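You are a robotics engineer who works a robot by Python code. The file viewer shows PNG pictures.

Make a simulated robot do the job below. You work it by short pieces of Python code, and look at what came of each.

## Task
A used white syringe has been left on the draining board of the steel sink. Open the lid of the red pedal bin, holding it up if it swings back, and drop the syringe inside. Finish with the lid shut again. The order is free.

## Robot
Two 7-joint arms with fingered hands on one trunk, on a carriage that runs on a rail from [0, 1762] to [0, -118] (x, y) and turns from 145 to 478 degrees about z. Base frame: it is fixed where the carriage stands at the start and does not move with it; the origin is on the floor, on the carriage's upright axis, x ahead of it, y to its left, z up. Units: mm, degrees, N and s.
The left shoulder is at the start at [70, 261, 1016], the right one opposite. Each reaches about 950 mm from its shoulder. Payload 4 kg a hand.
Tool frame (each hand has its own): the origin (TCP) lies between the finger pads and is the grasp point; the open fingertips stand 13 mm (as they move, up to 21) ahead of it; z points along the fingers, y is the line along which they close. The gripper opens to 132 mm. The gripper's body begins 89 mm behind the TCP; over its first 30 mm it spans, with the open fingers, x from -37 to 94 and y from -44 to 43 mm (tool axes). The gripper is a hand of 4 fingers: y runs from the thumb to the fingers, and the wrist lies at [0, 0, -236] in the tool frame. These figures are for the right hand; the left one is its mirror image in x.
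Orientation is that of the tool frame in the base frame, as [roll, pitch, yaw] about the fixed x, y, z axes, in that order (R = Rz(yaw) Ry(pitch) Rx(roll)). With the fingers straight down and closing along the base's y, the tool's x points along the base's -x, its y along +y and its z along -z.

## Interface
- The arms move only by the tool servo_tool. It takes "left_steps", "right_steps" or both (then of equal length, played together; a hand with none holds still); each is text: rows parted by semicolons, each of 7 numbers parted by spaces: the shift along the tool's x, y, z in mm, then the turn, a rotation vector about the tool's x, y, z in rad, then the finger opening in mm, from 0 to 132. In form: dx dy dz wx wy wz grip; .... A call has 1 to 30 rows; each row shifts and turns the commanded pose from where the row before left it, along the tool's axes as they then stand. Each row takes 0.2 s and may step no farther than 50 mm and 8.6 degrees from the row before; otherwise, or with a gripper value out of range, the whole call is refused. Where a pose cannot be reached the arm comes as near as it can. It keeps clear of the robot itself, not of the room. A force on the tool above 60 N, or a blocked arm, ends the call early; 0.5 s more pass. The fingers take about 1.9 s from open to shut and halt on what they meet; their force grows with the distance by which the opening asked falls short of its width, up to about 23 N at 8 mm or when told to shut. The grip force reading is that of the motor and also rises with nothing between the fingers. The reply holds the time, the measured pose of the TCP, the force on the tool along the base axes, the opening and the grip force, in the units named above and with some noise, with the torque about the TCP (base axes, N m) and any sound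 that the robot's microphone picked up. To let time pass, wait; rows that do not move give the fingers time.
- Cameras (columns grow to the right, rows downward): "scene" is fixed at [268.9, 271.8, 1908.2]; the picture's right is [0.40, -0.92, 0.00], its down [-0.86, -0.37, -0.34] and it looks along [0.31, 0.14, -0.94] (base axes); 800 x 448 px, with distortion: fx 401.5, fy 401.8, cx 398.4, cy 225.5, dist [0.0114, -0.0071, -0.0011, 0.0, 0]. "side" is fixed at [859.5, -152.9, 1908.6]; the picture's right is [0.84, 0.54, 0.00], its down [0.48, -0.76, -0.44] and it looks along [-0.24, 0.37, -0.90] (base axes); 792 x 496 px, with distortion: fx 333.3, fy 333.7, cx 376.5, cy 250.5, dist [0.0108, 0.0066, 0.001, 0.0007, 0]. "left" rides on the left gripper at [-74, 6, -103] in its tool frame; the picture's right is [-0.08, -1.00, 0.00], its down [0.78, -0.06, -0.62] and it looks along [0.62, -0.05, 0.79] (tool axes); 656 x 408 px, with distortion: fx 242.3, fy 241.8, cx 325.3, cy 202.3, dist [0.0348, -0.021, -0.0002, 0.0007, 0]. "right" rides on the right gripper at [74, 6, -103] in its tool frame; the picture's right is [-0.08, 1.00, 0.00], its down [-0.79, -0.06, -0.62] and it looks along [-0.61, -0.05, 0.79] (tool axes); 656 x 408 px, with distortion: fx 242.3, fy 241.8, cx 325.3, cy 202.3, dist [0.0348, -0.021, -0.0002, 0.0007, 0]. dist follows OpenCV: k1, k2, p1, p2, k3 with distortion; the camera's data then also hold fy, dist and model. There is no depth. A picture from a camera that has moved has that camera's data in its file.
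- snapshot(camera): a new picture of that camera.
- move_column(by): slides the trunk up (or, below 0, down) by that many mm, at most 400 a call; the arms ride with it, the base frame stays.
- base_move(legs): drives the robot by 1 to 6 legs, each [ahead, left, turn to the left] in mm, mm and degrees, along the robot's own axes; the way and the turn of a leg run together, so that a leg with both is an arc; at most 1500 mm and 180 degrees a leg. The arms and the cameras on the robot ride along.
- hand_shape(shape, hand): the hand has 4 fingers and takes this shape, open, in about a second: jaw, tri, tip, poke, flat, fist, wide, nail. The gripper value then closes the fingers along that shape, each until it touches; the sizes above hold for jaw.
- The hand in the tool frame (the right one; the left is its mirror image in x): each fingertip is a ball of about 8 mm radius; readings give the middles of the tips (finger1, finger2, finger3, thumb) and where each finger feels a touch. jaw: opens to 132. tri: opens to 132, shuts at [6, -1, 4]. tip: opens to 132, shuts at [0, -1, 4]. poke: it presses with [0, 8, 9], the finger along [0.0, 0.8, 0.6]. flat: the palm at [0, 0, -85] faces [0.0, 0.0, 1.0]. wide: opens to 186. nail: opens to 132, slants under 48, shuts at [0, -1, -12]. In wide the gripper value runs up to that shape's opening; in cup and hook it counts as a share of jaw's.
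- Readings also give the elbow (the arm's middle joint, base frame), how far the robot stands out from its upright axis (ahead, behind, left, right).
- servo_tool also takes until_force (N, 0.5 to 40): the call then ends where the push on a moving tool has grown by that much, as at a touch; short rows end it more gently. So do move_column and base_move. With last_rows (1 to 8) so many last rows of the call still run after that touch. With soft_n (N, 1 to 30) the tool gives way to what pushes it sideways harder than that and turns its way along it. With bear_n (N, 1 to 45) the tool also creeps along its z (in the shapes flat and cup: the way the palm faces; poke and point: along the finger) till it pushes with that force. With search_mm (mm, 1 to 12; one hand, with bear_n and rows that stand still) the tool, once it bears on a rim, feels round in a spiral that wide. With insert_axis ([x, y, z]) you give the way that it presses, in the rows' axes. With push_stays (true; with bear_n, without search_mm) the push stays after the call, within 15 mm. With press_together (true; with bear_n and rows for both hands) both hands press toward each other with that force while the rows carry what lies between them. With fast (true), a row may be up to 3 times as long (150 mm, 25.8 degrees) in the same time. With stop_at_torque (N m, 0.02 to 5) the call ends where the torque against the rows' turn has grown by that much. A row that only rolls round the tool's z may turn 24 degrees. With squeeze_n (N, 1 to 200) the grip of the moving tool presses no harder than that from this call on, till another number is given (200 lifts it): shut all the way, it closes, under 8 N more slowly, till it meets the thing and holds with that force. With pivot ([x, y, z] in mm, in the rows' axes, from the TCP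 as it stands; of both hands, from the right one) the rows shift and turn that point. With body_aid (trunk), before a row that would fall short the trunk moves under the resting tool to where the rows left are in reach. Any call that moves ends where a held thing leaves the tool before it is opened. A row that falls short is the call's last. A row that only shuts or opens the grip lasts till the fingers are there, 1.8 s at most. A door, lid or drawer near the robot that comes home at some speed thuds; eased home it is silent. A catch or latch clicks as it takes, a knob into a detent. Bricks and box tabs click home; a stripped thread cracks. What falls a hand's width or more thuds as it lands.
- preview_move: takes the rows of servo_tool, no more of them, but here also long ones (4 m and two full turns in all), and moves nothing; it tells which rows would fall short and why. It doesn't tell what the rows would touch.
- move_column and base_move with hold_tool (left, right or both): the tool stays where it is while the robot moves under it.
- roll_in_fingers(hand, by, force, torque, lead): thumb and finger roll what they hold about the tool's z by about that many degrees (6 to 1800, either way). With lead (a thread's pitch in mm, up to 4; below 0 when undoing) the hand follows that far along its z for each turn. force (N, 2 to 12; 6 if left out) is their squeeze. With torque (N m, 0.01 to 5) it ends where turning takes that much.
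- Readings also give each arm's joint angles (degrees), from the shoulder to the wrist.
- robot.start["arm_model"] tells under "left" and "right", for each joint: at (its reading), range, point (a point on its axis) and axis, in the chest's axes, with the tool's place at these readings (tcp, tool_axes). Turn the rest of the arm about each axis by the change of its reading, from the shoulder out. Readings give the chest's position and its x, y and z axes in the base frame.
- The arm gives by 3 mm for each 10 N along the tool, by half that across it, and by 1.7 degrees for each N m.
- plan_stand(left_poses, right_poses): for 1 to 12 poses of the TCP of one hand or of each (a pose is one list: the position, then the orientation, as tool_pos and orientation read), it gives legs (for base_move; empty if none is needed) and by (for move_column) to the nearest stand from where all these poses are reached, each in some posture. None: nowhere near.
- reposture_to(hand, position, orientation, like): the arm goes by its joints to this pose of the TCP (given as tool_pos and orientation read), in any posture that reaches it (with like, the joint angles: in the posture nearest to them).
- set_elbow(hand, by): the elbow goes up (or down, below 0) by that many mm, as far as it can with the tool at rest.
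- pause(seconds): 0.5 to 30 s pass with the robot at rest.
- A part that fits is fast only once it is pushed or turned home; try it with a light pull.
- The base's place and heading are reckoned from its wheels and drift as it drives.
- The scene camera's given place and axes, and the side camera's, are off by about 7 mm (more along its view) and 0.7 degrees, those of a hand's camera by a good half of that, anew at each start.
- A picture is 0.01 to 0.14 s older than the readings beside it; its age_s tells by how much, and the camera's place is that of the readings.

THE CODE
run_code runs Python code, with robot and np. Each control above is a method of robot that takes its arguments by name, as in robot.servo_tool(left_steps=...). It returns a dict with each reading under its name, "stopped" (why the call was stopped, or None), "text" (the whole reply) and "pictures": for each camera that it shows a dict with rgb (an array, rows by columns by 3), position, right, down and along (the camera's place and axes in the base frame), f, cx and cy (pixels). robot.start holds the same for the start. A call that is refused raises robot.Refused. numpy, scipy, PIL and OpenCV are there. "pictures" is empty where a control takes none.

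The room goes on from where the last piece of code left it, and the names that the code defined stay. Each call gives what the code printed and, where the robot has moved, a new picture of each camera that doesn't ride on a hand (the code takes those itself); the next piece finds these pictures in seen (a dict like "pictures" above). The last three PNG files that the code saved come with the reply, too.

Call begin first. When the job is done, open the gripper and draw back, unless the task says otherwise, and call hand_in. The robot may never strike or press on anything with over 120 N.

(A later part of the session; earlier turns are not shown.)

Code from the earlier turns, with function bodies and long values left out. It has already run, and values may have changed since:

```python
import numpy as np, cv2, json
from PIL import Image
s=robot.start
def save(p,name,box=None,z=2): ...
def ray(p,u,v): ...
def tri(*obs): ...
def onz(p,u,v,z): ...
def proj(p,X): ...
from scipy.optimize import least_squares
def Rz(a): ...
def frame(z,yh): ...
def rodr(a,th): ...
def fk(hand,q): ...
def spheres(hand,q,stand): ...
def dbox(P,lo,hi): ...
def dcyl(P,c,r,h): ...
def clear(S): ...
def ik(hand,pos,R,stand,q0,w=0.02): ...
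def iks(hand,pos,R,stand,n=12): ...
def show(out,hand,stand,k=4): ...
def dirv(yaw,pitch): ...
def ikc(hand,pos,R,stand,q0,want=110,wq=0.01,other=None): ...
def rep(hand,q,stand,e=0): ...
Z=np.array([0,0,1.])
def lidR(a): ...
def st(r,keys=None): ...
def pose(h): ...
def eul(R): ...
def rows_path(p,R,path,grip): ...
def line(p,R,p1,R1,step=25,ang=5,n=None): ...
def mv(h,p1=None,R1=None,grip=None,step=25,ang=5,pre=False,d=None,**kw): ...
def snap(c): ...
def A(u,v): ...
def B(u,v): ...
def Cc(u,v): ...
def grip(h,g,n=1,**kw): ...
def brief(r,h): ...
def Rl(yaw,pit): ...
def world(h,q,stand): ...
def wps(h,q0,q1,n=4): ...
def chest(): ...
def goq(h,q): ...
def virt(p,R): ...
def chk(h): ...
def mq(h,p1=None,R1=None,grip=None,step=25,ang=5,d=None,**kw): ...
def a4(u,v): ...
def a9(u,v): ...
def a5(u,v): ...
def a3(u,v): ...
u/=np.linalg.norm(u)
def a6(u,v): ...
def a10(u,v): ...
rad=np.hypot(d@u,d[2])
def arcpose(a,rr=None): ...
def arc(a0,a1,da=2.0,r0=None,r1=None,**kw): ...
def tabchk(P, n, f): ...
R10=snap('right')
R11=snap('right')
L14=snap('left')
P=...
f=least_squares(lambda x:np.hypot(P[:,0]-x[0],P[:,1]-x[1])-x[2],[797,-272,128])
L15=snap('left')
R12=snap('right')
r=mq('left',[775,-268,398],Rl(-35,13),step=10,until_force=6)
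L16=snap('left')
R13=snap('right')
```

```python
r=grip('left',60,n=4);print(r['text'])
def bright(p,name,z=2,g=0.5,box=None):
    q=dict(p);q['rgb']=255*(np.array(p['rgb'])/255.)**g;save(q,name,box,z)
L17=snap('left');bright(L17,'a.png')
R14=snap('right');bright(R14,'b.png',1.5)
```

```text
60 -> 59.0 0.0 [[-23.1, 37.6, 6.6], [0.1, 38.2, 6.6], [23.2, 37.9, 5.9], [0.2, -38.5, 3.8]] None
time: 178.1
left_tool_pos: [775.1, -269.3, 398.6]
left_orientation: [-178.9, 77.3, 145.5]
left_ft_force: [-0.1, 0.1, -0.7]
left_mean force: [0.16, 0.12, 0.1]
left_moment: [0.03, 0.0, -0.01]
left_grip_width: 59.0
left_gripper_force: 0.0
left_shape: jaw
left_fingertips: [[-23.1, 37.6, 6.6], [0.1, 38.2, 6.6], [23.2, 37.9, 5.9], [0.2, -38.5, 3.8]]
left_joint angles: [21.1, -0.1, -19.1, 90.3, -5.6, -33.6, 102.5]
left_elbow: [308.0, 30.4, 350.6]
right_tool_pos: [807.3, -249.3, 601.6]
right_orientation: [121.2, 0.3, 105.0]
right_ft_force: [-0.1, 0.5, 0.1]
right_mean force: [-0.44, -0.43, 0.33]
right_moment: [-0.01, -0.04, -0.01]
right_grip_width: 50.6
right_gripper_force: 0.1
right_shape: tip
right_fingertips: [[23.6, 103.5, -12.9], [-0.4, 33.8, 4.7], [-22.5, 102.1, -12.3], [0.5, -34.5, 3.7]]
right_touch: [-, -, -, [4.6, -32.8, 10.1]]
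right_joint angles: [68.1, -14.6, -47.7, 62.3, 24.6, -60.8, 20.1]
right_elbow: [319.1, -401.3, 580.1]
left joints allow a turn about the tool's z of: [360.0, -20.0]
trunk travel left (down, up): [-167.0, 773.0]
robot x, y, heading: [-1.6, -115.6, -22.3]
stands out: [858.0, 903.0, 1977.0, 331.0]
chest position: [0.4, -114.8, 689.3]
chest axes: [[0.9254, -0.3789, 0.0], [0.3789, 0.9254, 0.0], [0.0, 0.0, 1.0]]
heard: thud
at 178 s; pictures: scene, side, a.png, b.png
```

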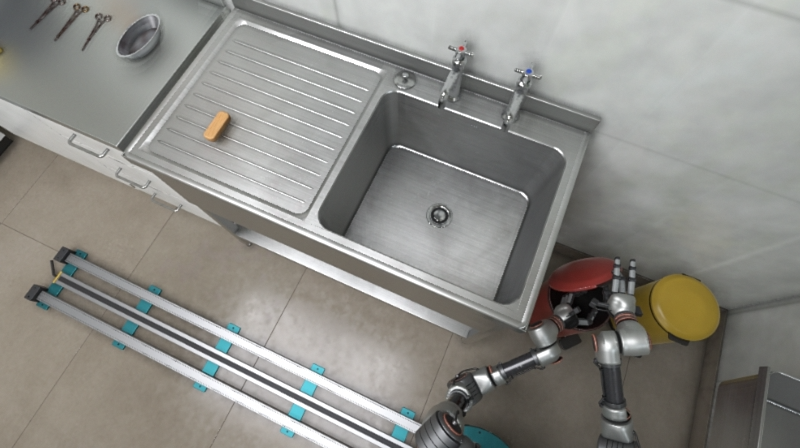

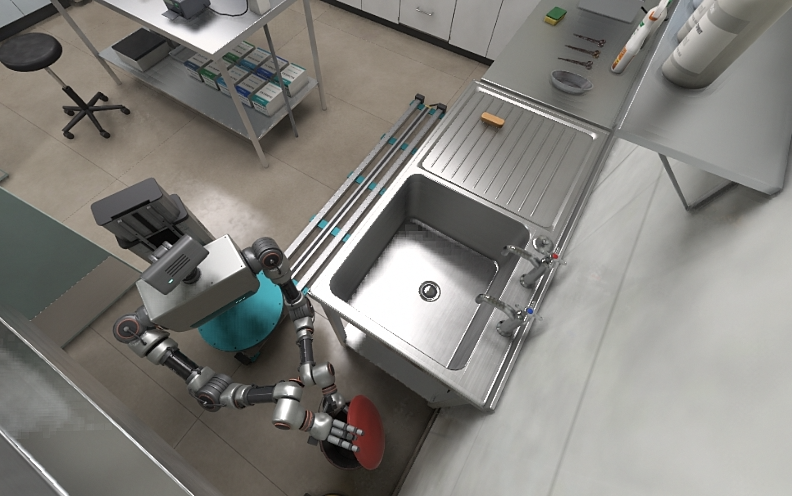

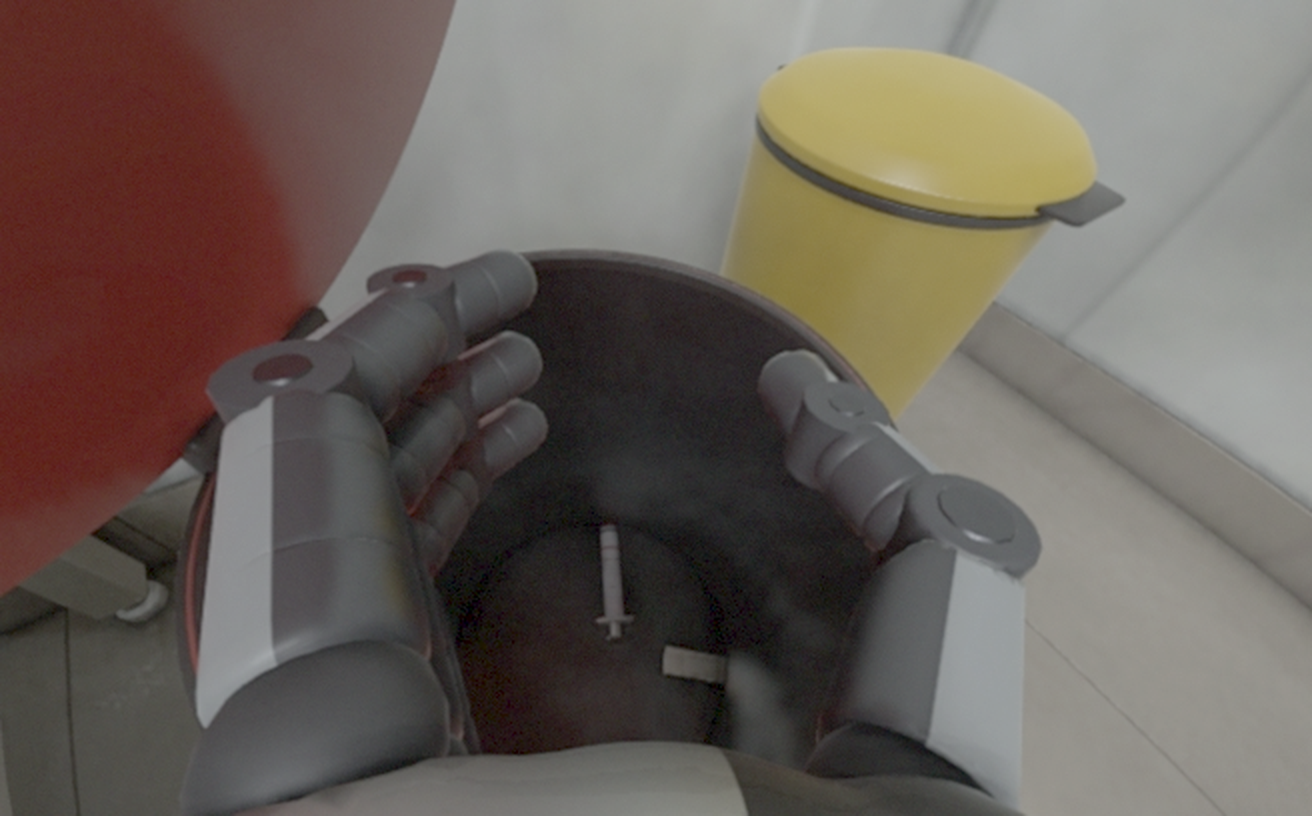

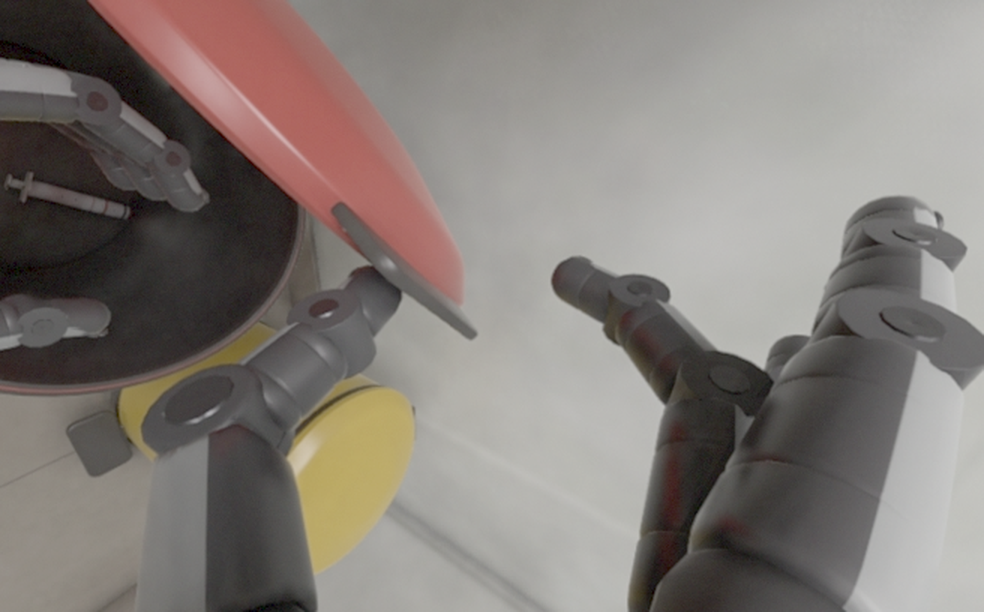

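```python
for P,yw,pit in [([710,-238,420],-35,12),([640,-210,425],-33,16),([573,-186,412],-30,25)]:
    r=mq('left',P,Rl(yw,pit),step=15,until_force=8);chk('left')
    assert not r['stopped']
r=arc(63,45,da=1.5,r0=rad-2,r1=rad-2)
r=arc(45,24,da=1.5,r0=rad-2,r1=rad)
r=arc(24,5,da=1.5,r0=rad,r1=rad+2)
print('heard' in r['text'])
R15=snap('right');save(R15,'a.png',(100,20,460,300),3)
L18=snap('left');save(L18,'b.png',None,1.5)
```

```text
left [709.9, -237.9, 419.7] err [-0.1  0.1 -0.3] F [0.2, -0.1, 0.2] w 59.0 None chz 689.4
   left [ 12.   0. -19. 107.  -9. -41. 102.] e 0.0 mg 23 {'sink': 72, 'trough': 350, 'red': 67} elb [256.  51. 331.] wr [ 520. -108.  470.]
left [640.1, -210.0, 425.8] err [0.1 0.  0.8] F [-0.2, -0.1, -0.2] w 59.0 None chz 689.6
   left [  3.  -0. -22. 121. -14. -51. 103.] e 0.0 mg 23 {'sink': 56, 'trough': 371, 'red': 136} elb [205.  67. 320.] wr [449. -88. 491.]
left [573.7, -185.9, 411.8] err [ 0.7  0.1 -0.2] F [0.0, -0.7, -0.3] w 59.0 None chz 690.4
   left [ -4.  -3. -26. 130. -20. -65. 102.] e 0.0 mg 14 {'sink': 78, 'trough': 379, 'red': 196} elb [156.  68. 317.] wr [388. -79. 511.]
[761.9, -295.5, 558.5] F [-0.5, -1.1, -0.5] M [-0.02, 0.02, 0.03] w 49.7 None {'right_touch': [None, None, None, [3.1, -29.4, 8.2]]}
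   right [ 54.  -4. -47.  82.  19. -56.  20.] e 0.0 mg 19 {'sink': 252, 'trough': 35, 'red': 188} elb [ 271. -455.  487.] wr [ 552. -356.  651.]
thumb r 250.2 a 45.1 lat 2.5
[719.2, -335.9, 485.5] F [-1.2, -0.8, -0.3] M [-0.03, 0.01, -0.01] w 49.3 None {'right_touch': [None, None, None, [1.3, -27.5, 4.6]]}
   right [ 39.   4. -45.  91.  14. -41.  17.] e 0.0 mg 27 {'sink': 295, 'trough': 17, 'red': 121} elb [ 197. -481.  413.] wr [ 500. -403.  544.]
thumb r 252.7 a 24.1 lat 3.2
[700.6, -355.1, 406.2] F [0.1, -0.2, -1.3] M [0.01, -0.01, -0.01] w 50.9 None {'right_touch': [None, None, None, [0.2, -27.1, 3.0]]}
   right [ 29.   6. -44.  85.  12. -19.  12.] e 0.0 mg 29 {'sink': 317, 'trough': 40, 'red': 77} elb [ 145. -478.  376.] wr [ 476. -427.  431.]
thumb r 254.3 a 5.3 lat 1.2
False
at 198 s; pictures: scene, side, a.png, b.png
```

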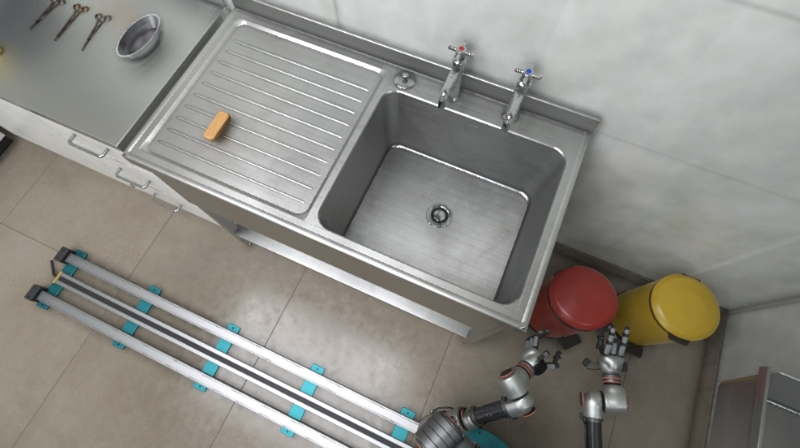

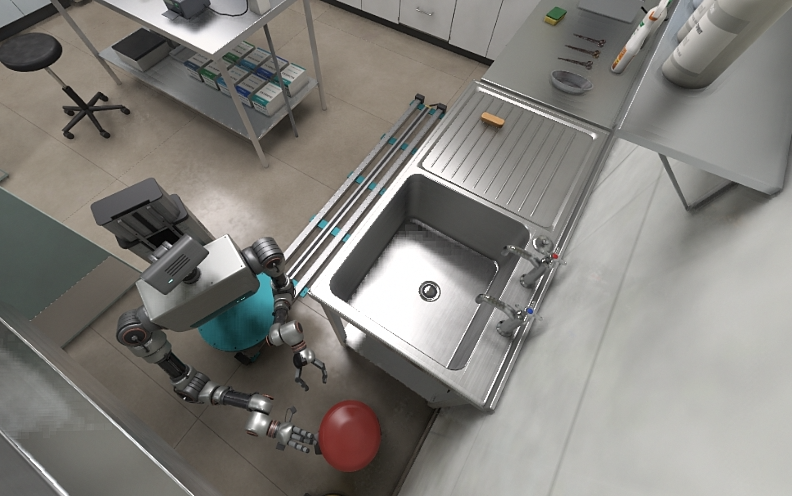

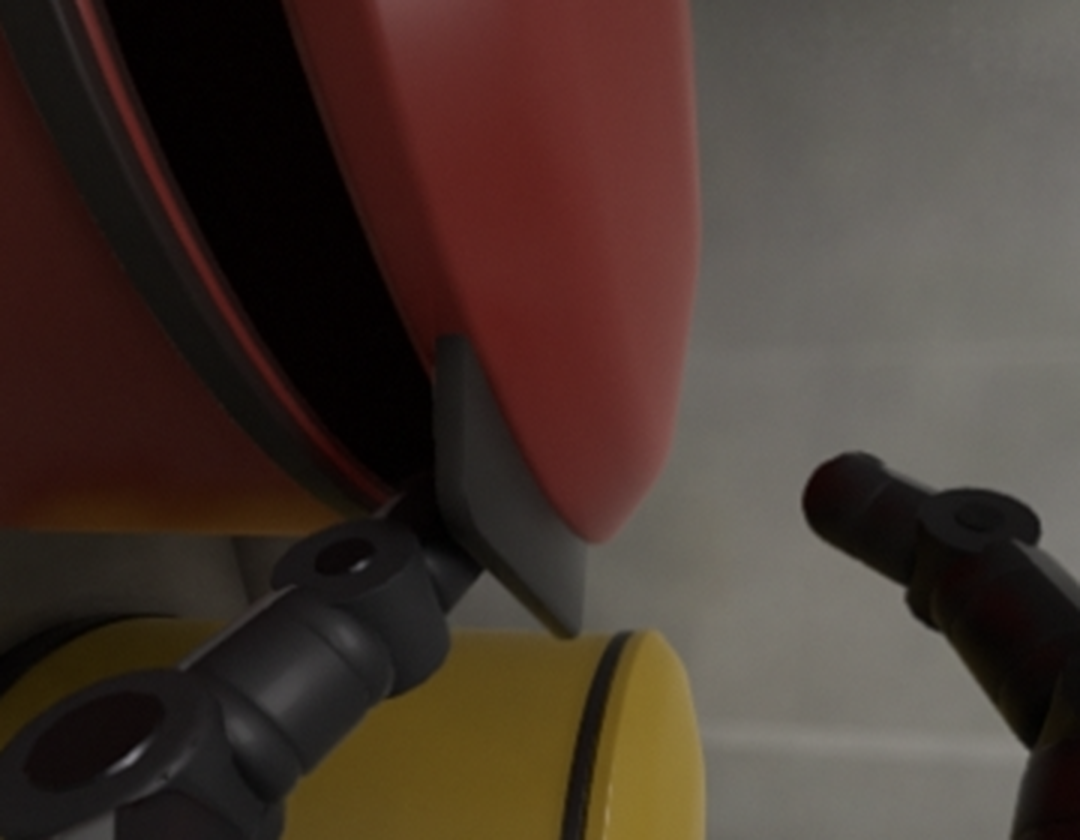

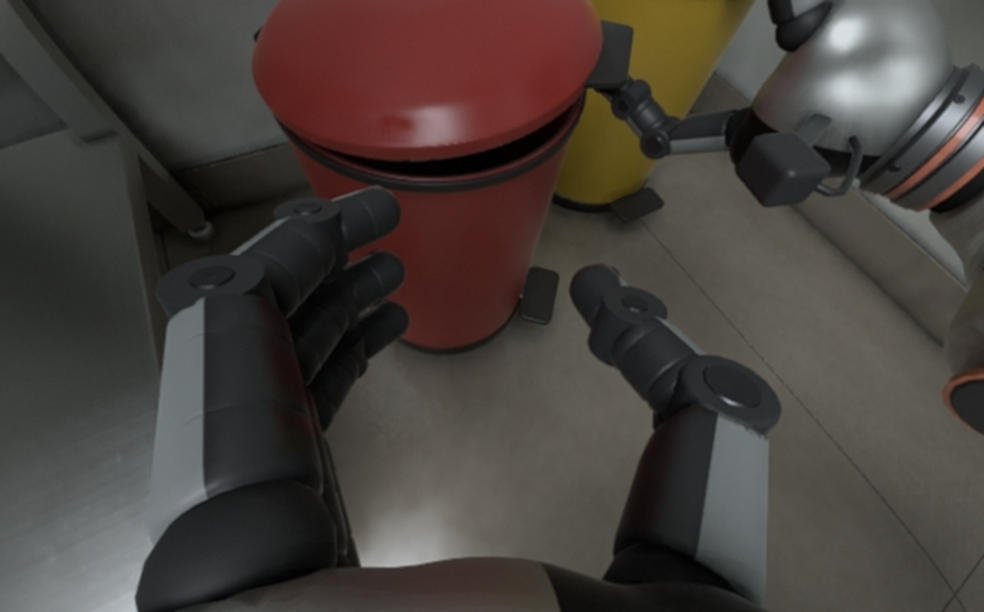

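```python
r=mq('right',[699.3,-355.3,368],frame(dirv(18,5),Z),step=1.8,until_force=5);brief(r,'right');print('heard' in r['text'])
R16=snap('right');save(R16,'a.png',(160,40,440,260),3)
if not r['stopped']:
    r=mq('right',d=u*32,step=5,until_force=5);brief(r,'right');chk('right');print('heard' in r['text'])
R17=snap('right');save(R17,'b.png',(160,40,440,260),3)
L19=snap('left');save(L19,'c.png',None,2)
```

```text
right [698.5, -355.4, 370.5] err [-0.8 -0.1  2.5] F [-0.2, -0.1, 0.1] w 49.0 None chz 690.4
[698.5, -355.4, 370.5] F [-0.2, -0.1, 0.1] M [0.02, -0.02, -0.01] w 49.0 None {}
False
right [677.5, -377.0, 368.8] err [ 0.9  1.8 -1.7] F [-0.5, -0.6, -1.0] w 48.7 None chz 690.4
[677.5, -377.0, 368.8] F [-0.5, -0.6, -1.0] M [0.04, 0.04, -0.01] w 48.7 None {}
   right [ 26.  11. -45.  85.  14. -12.  11.] e 0.0 mg 34 {'sink': 341, 'trough': 32, 'red': 95} elb [ 117. -496.  367.] wr [ 453. -452.  390.]
False
at 204 s; pictures: scene, side, a.png, b.png, c.png
```

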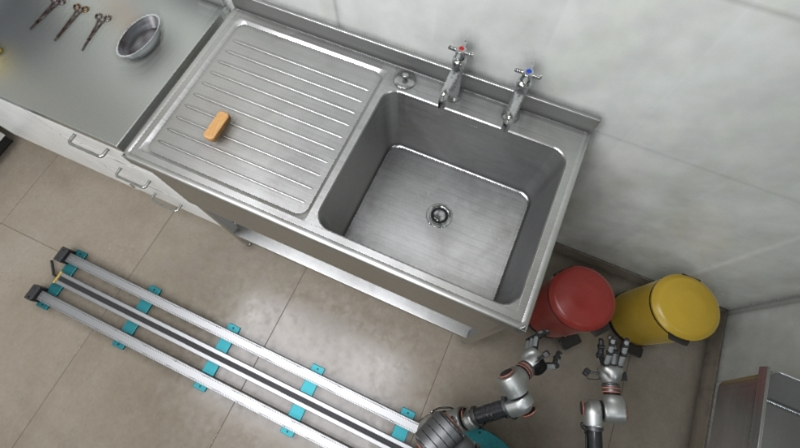

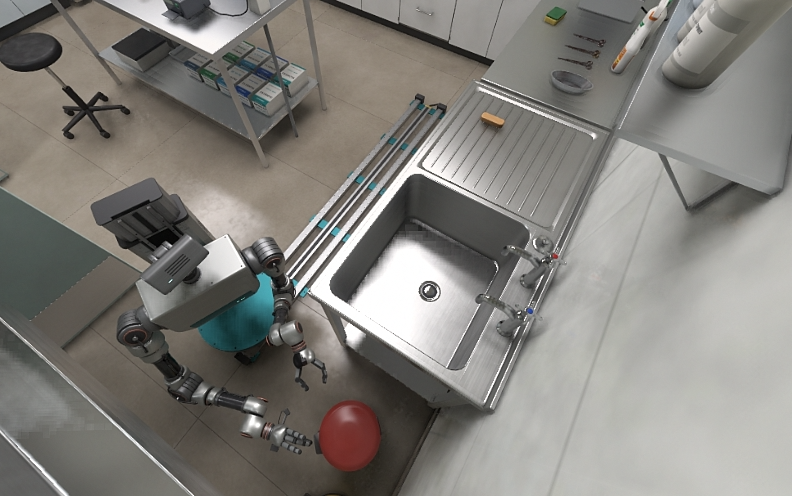

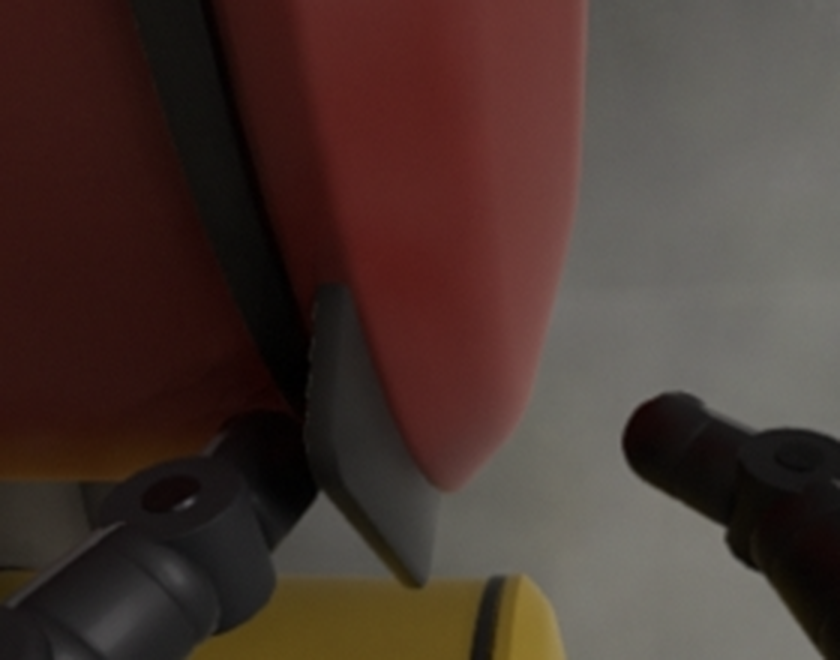

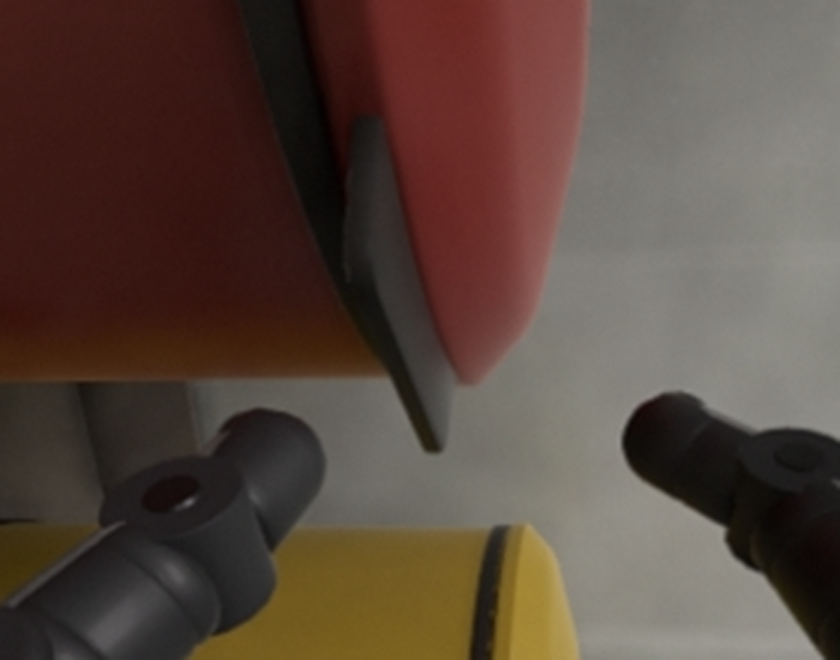

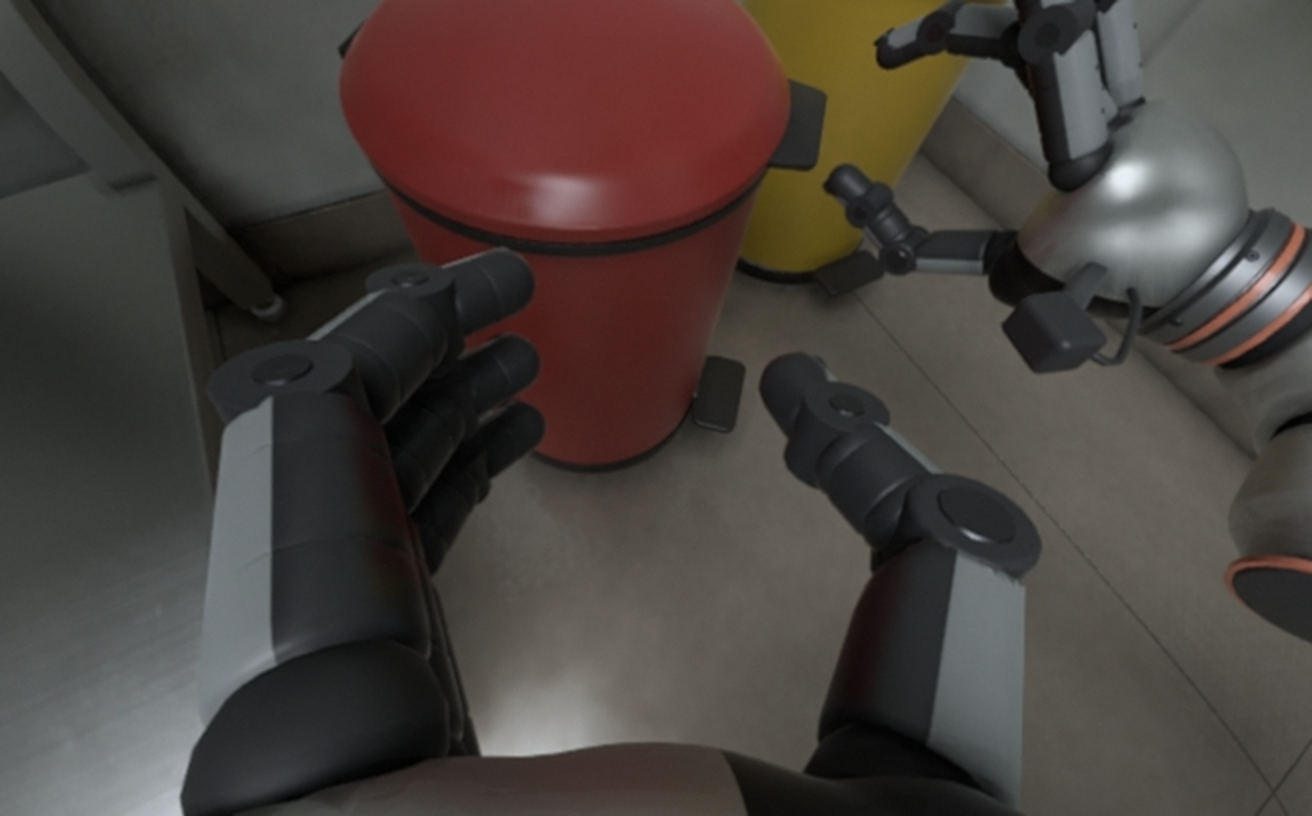

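```python
r=mq('right',[630,-385,385],frame(dirv(13,10),Z),step=12,until_force=8);chk('right')
r=robot.set_elbow(hand='right',by=-30);brief(r,'right');chk('right')
```

```text
right [629.1, -385.5, 385.5] err [-0.9 -0.5  0.5] F [-0.3, -0.3, -0.1] w 48.7 None chz 690.4
   right [ 18.  10. -39.  99.   5. -27.  15.] e 0.0 mg 33 {'sink': 338, 'trough': 50, 'red': 138} elb [  76. -478.  345.] wr [ 402. -439.  425.]
[628.6, -385.3, 385.5] F [-0.1, -0.1, 0.7] M [-0.04, 0.01, 0.02] w 48.7 None {}
   right [ 17.   8. -36. 100.   8. -28.   9.] e 0.0 mg 31 {'sink': 338, 'trough': 62, 'red': 138} elb [  75. -463.  342.] wr [ 402. -438.  426.]
at 207 s; pictures: scene, side
```

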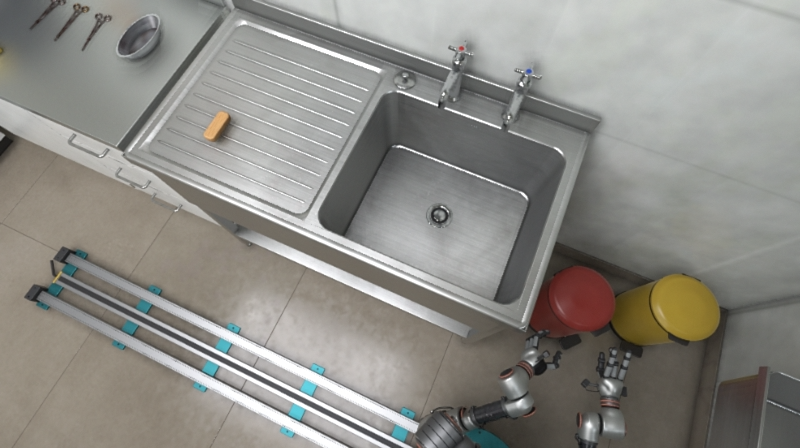

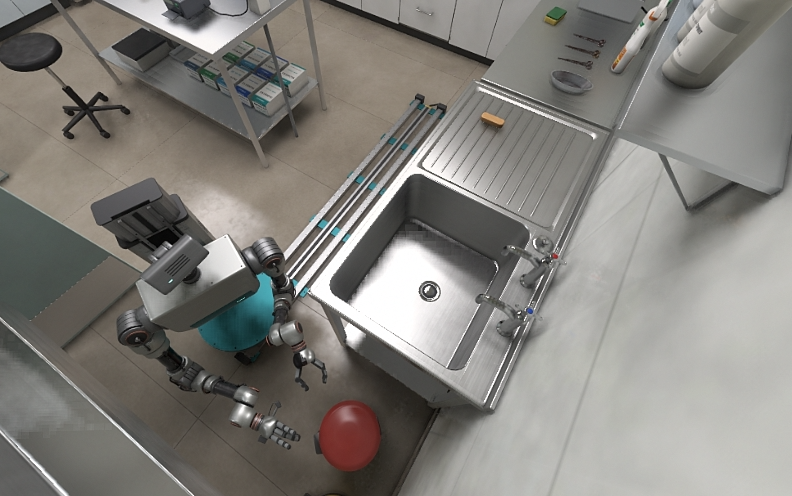

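```python
r=st(robot.move_column(by=220,until_force=15))
r=robot.servo_tool(left_steps='0 0 0 0 0 0 132',right_steps='0 0 0 0 0 0 132');st(r)
for c,n in(('scene','a.png'),('side','b.png')):
    P=snap(c);a=np.array(P['rgb'],float);b=np.array(s['pictures'][c]['rgb'],float)
    Image.fromarray(np.vstack([a,np.clip(abs(a-b)*3,0,255)]).astype(np.uint8)).save(n)
save(snap('left'),'c.png',None,1.5)
```

```text
t 221.5 stopped None
left [572.4, -186.3, 631.7] [179.4, 65.1, 149.0] F [0.2, -0.1, 0.0] w 59.0 gf 0.1 q [-3.3, -2.9, -26.2, 130.7, -19.9, -65.3, 102.3] elb [158.0, 67.2, 539.4]
right [630.4, -385.2, 607.0] [99.8, -0.4, 102.9] F [-0.4, 0.5, -0.2] w 48.7 gf 0.0 q [16.7, 7.5, -35.9, 100.2, 9.0, -29.0, 7.6] elb [74.5, -460.0, 558.3]
base [-1.6, -115.6, -22.3] chest [0.9, -114.9, 908.6]
t 223.1 stopped None
left [572.4, -186.3, 631.7] [179.4, 65.1, 149.0] F [0.0, 0.1, -0.4] w 131.6 gf 0.0 q [-3.3, -2.9, -26.2, 130.7, -19.9, -65.3, 102.3] elb [158.0, 67.2, 539.4]
right [630.4, -385.2, 607.1] [99.8, -0.4, 102.9] F [-0.1, -0.5, 0.0] w 131.8 gf 0.1 q [16.7, 7.5, -35.9, 100.2, 9.0, -29.0, 7.6] elb [74.5, -460.0, 558.3]
base [-1.6, -115.6, -22.3] chest [0.8, -114.9, 908.6]
at 223 s; pictures: scene, side, a.png, b.png, c.png
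```

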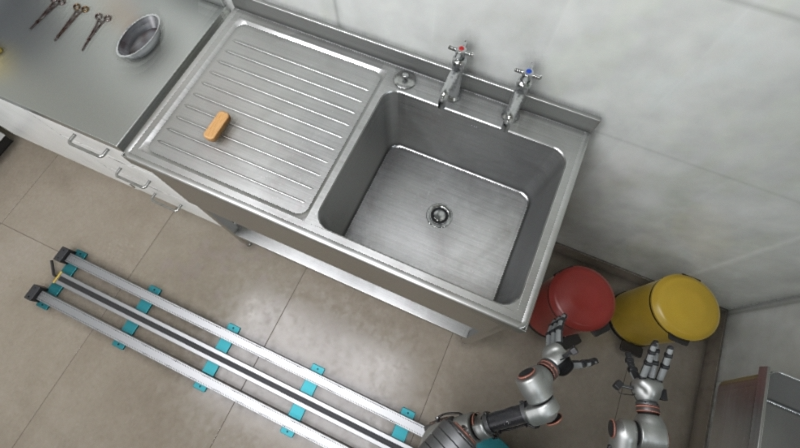

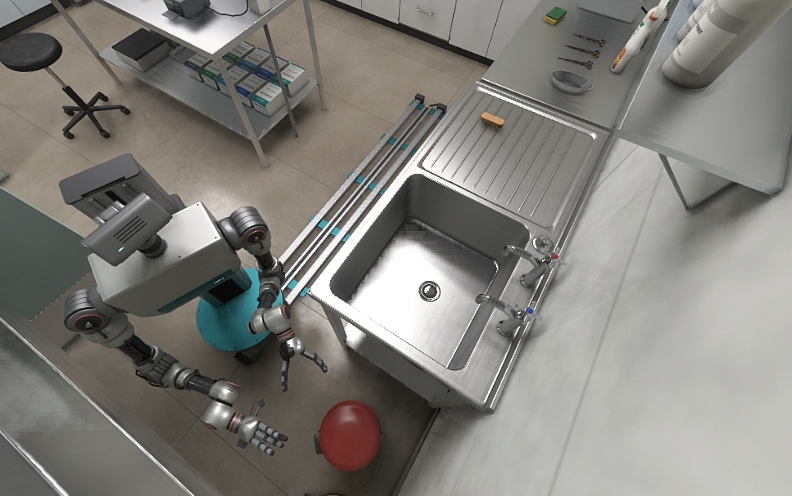

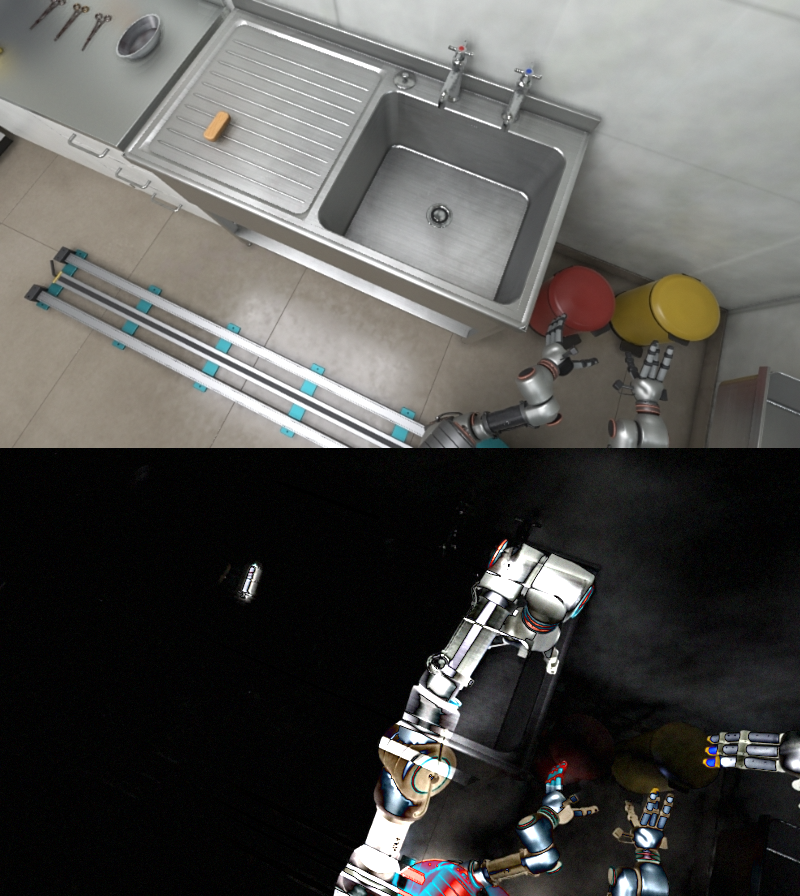

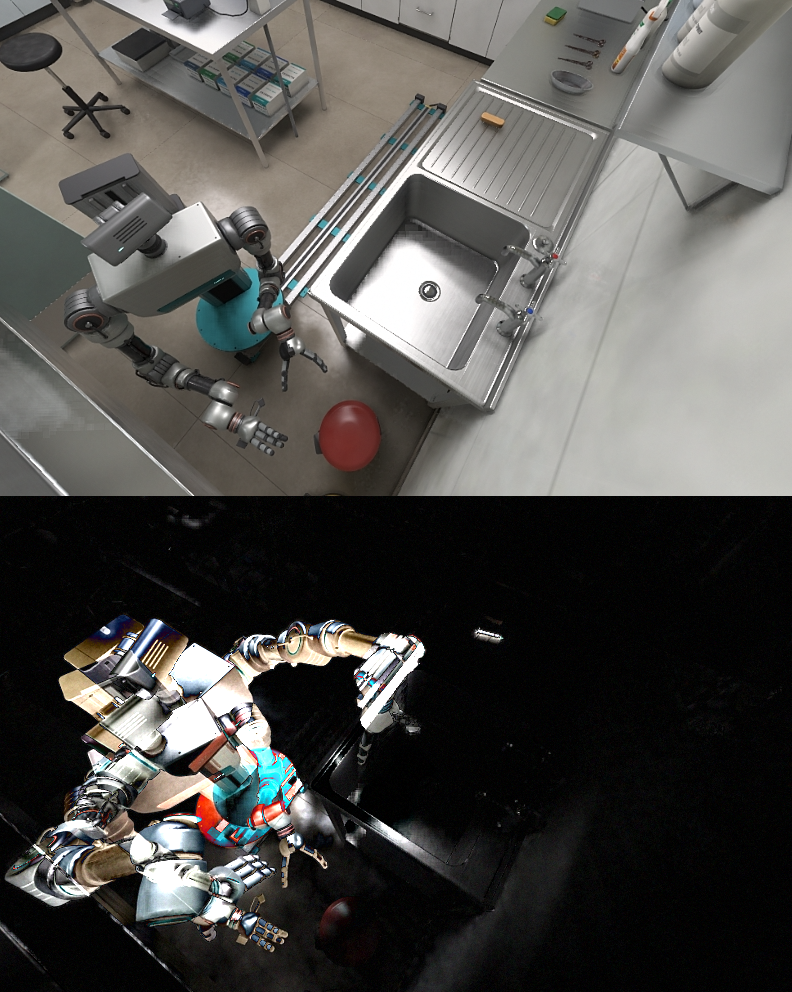

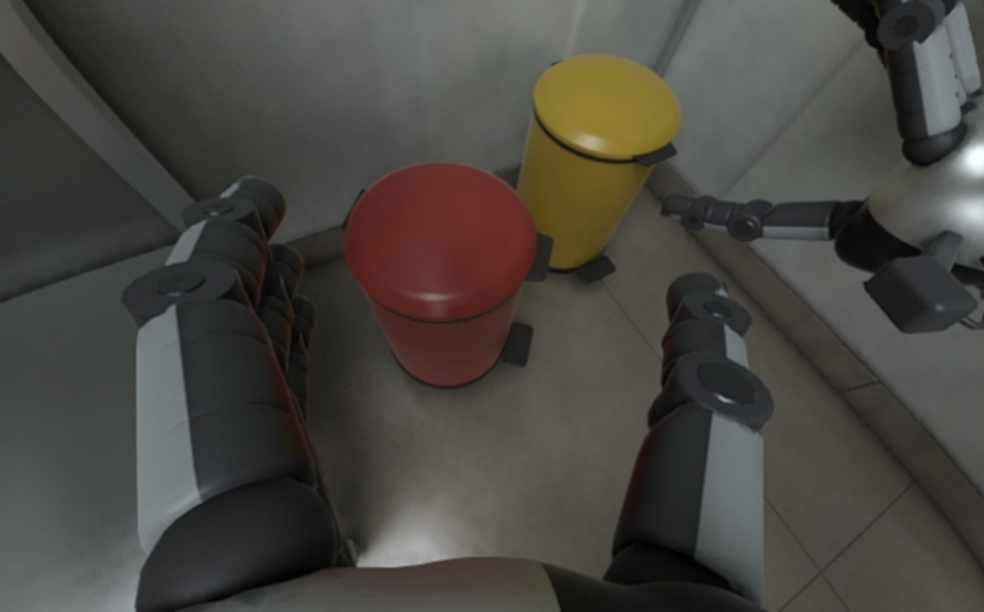

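Request:
hand_in()

```text
Handed in.
```

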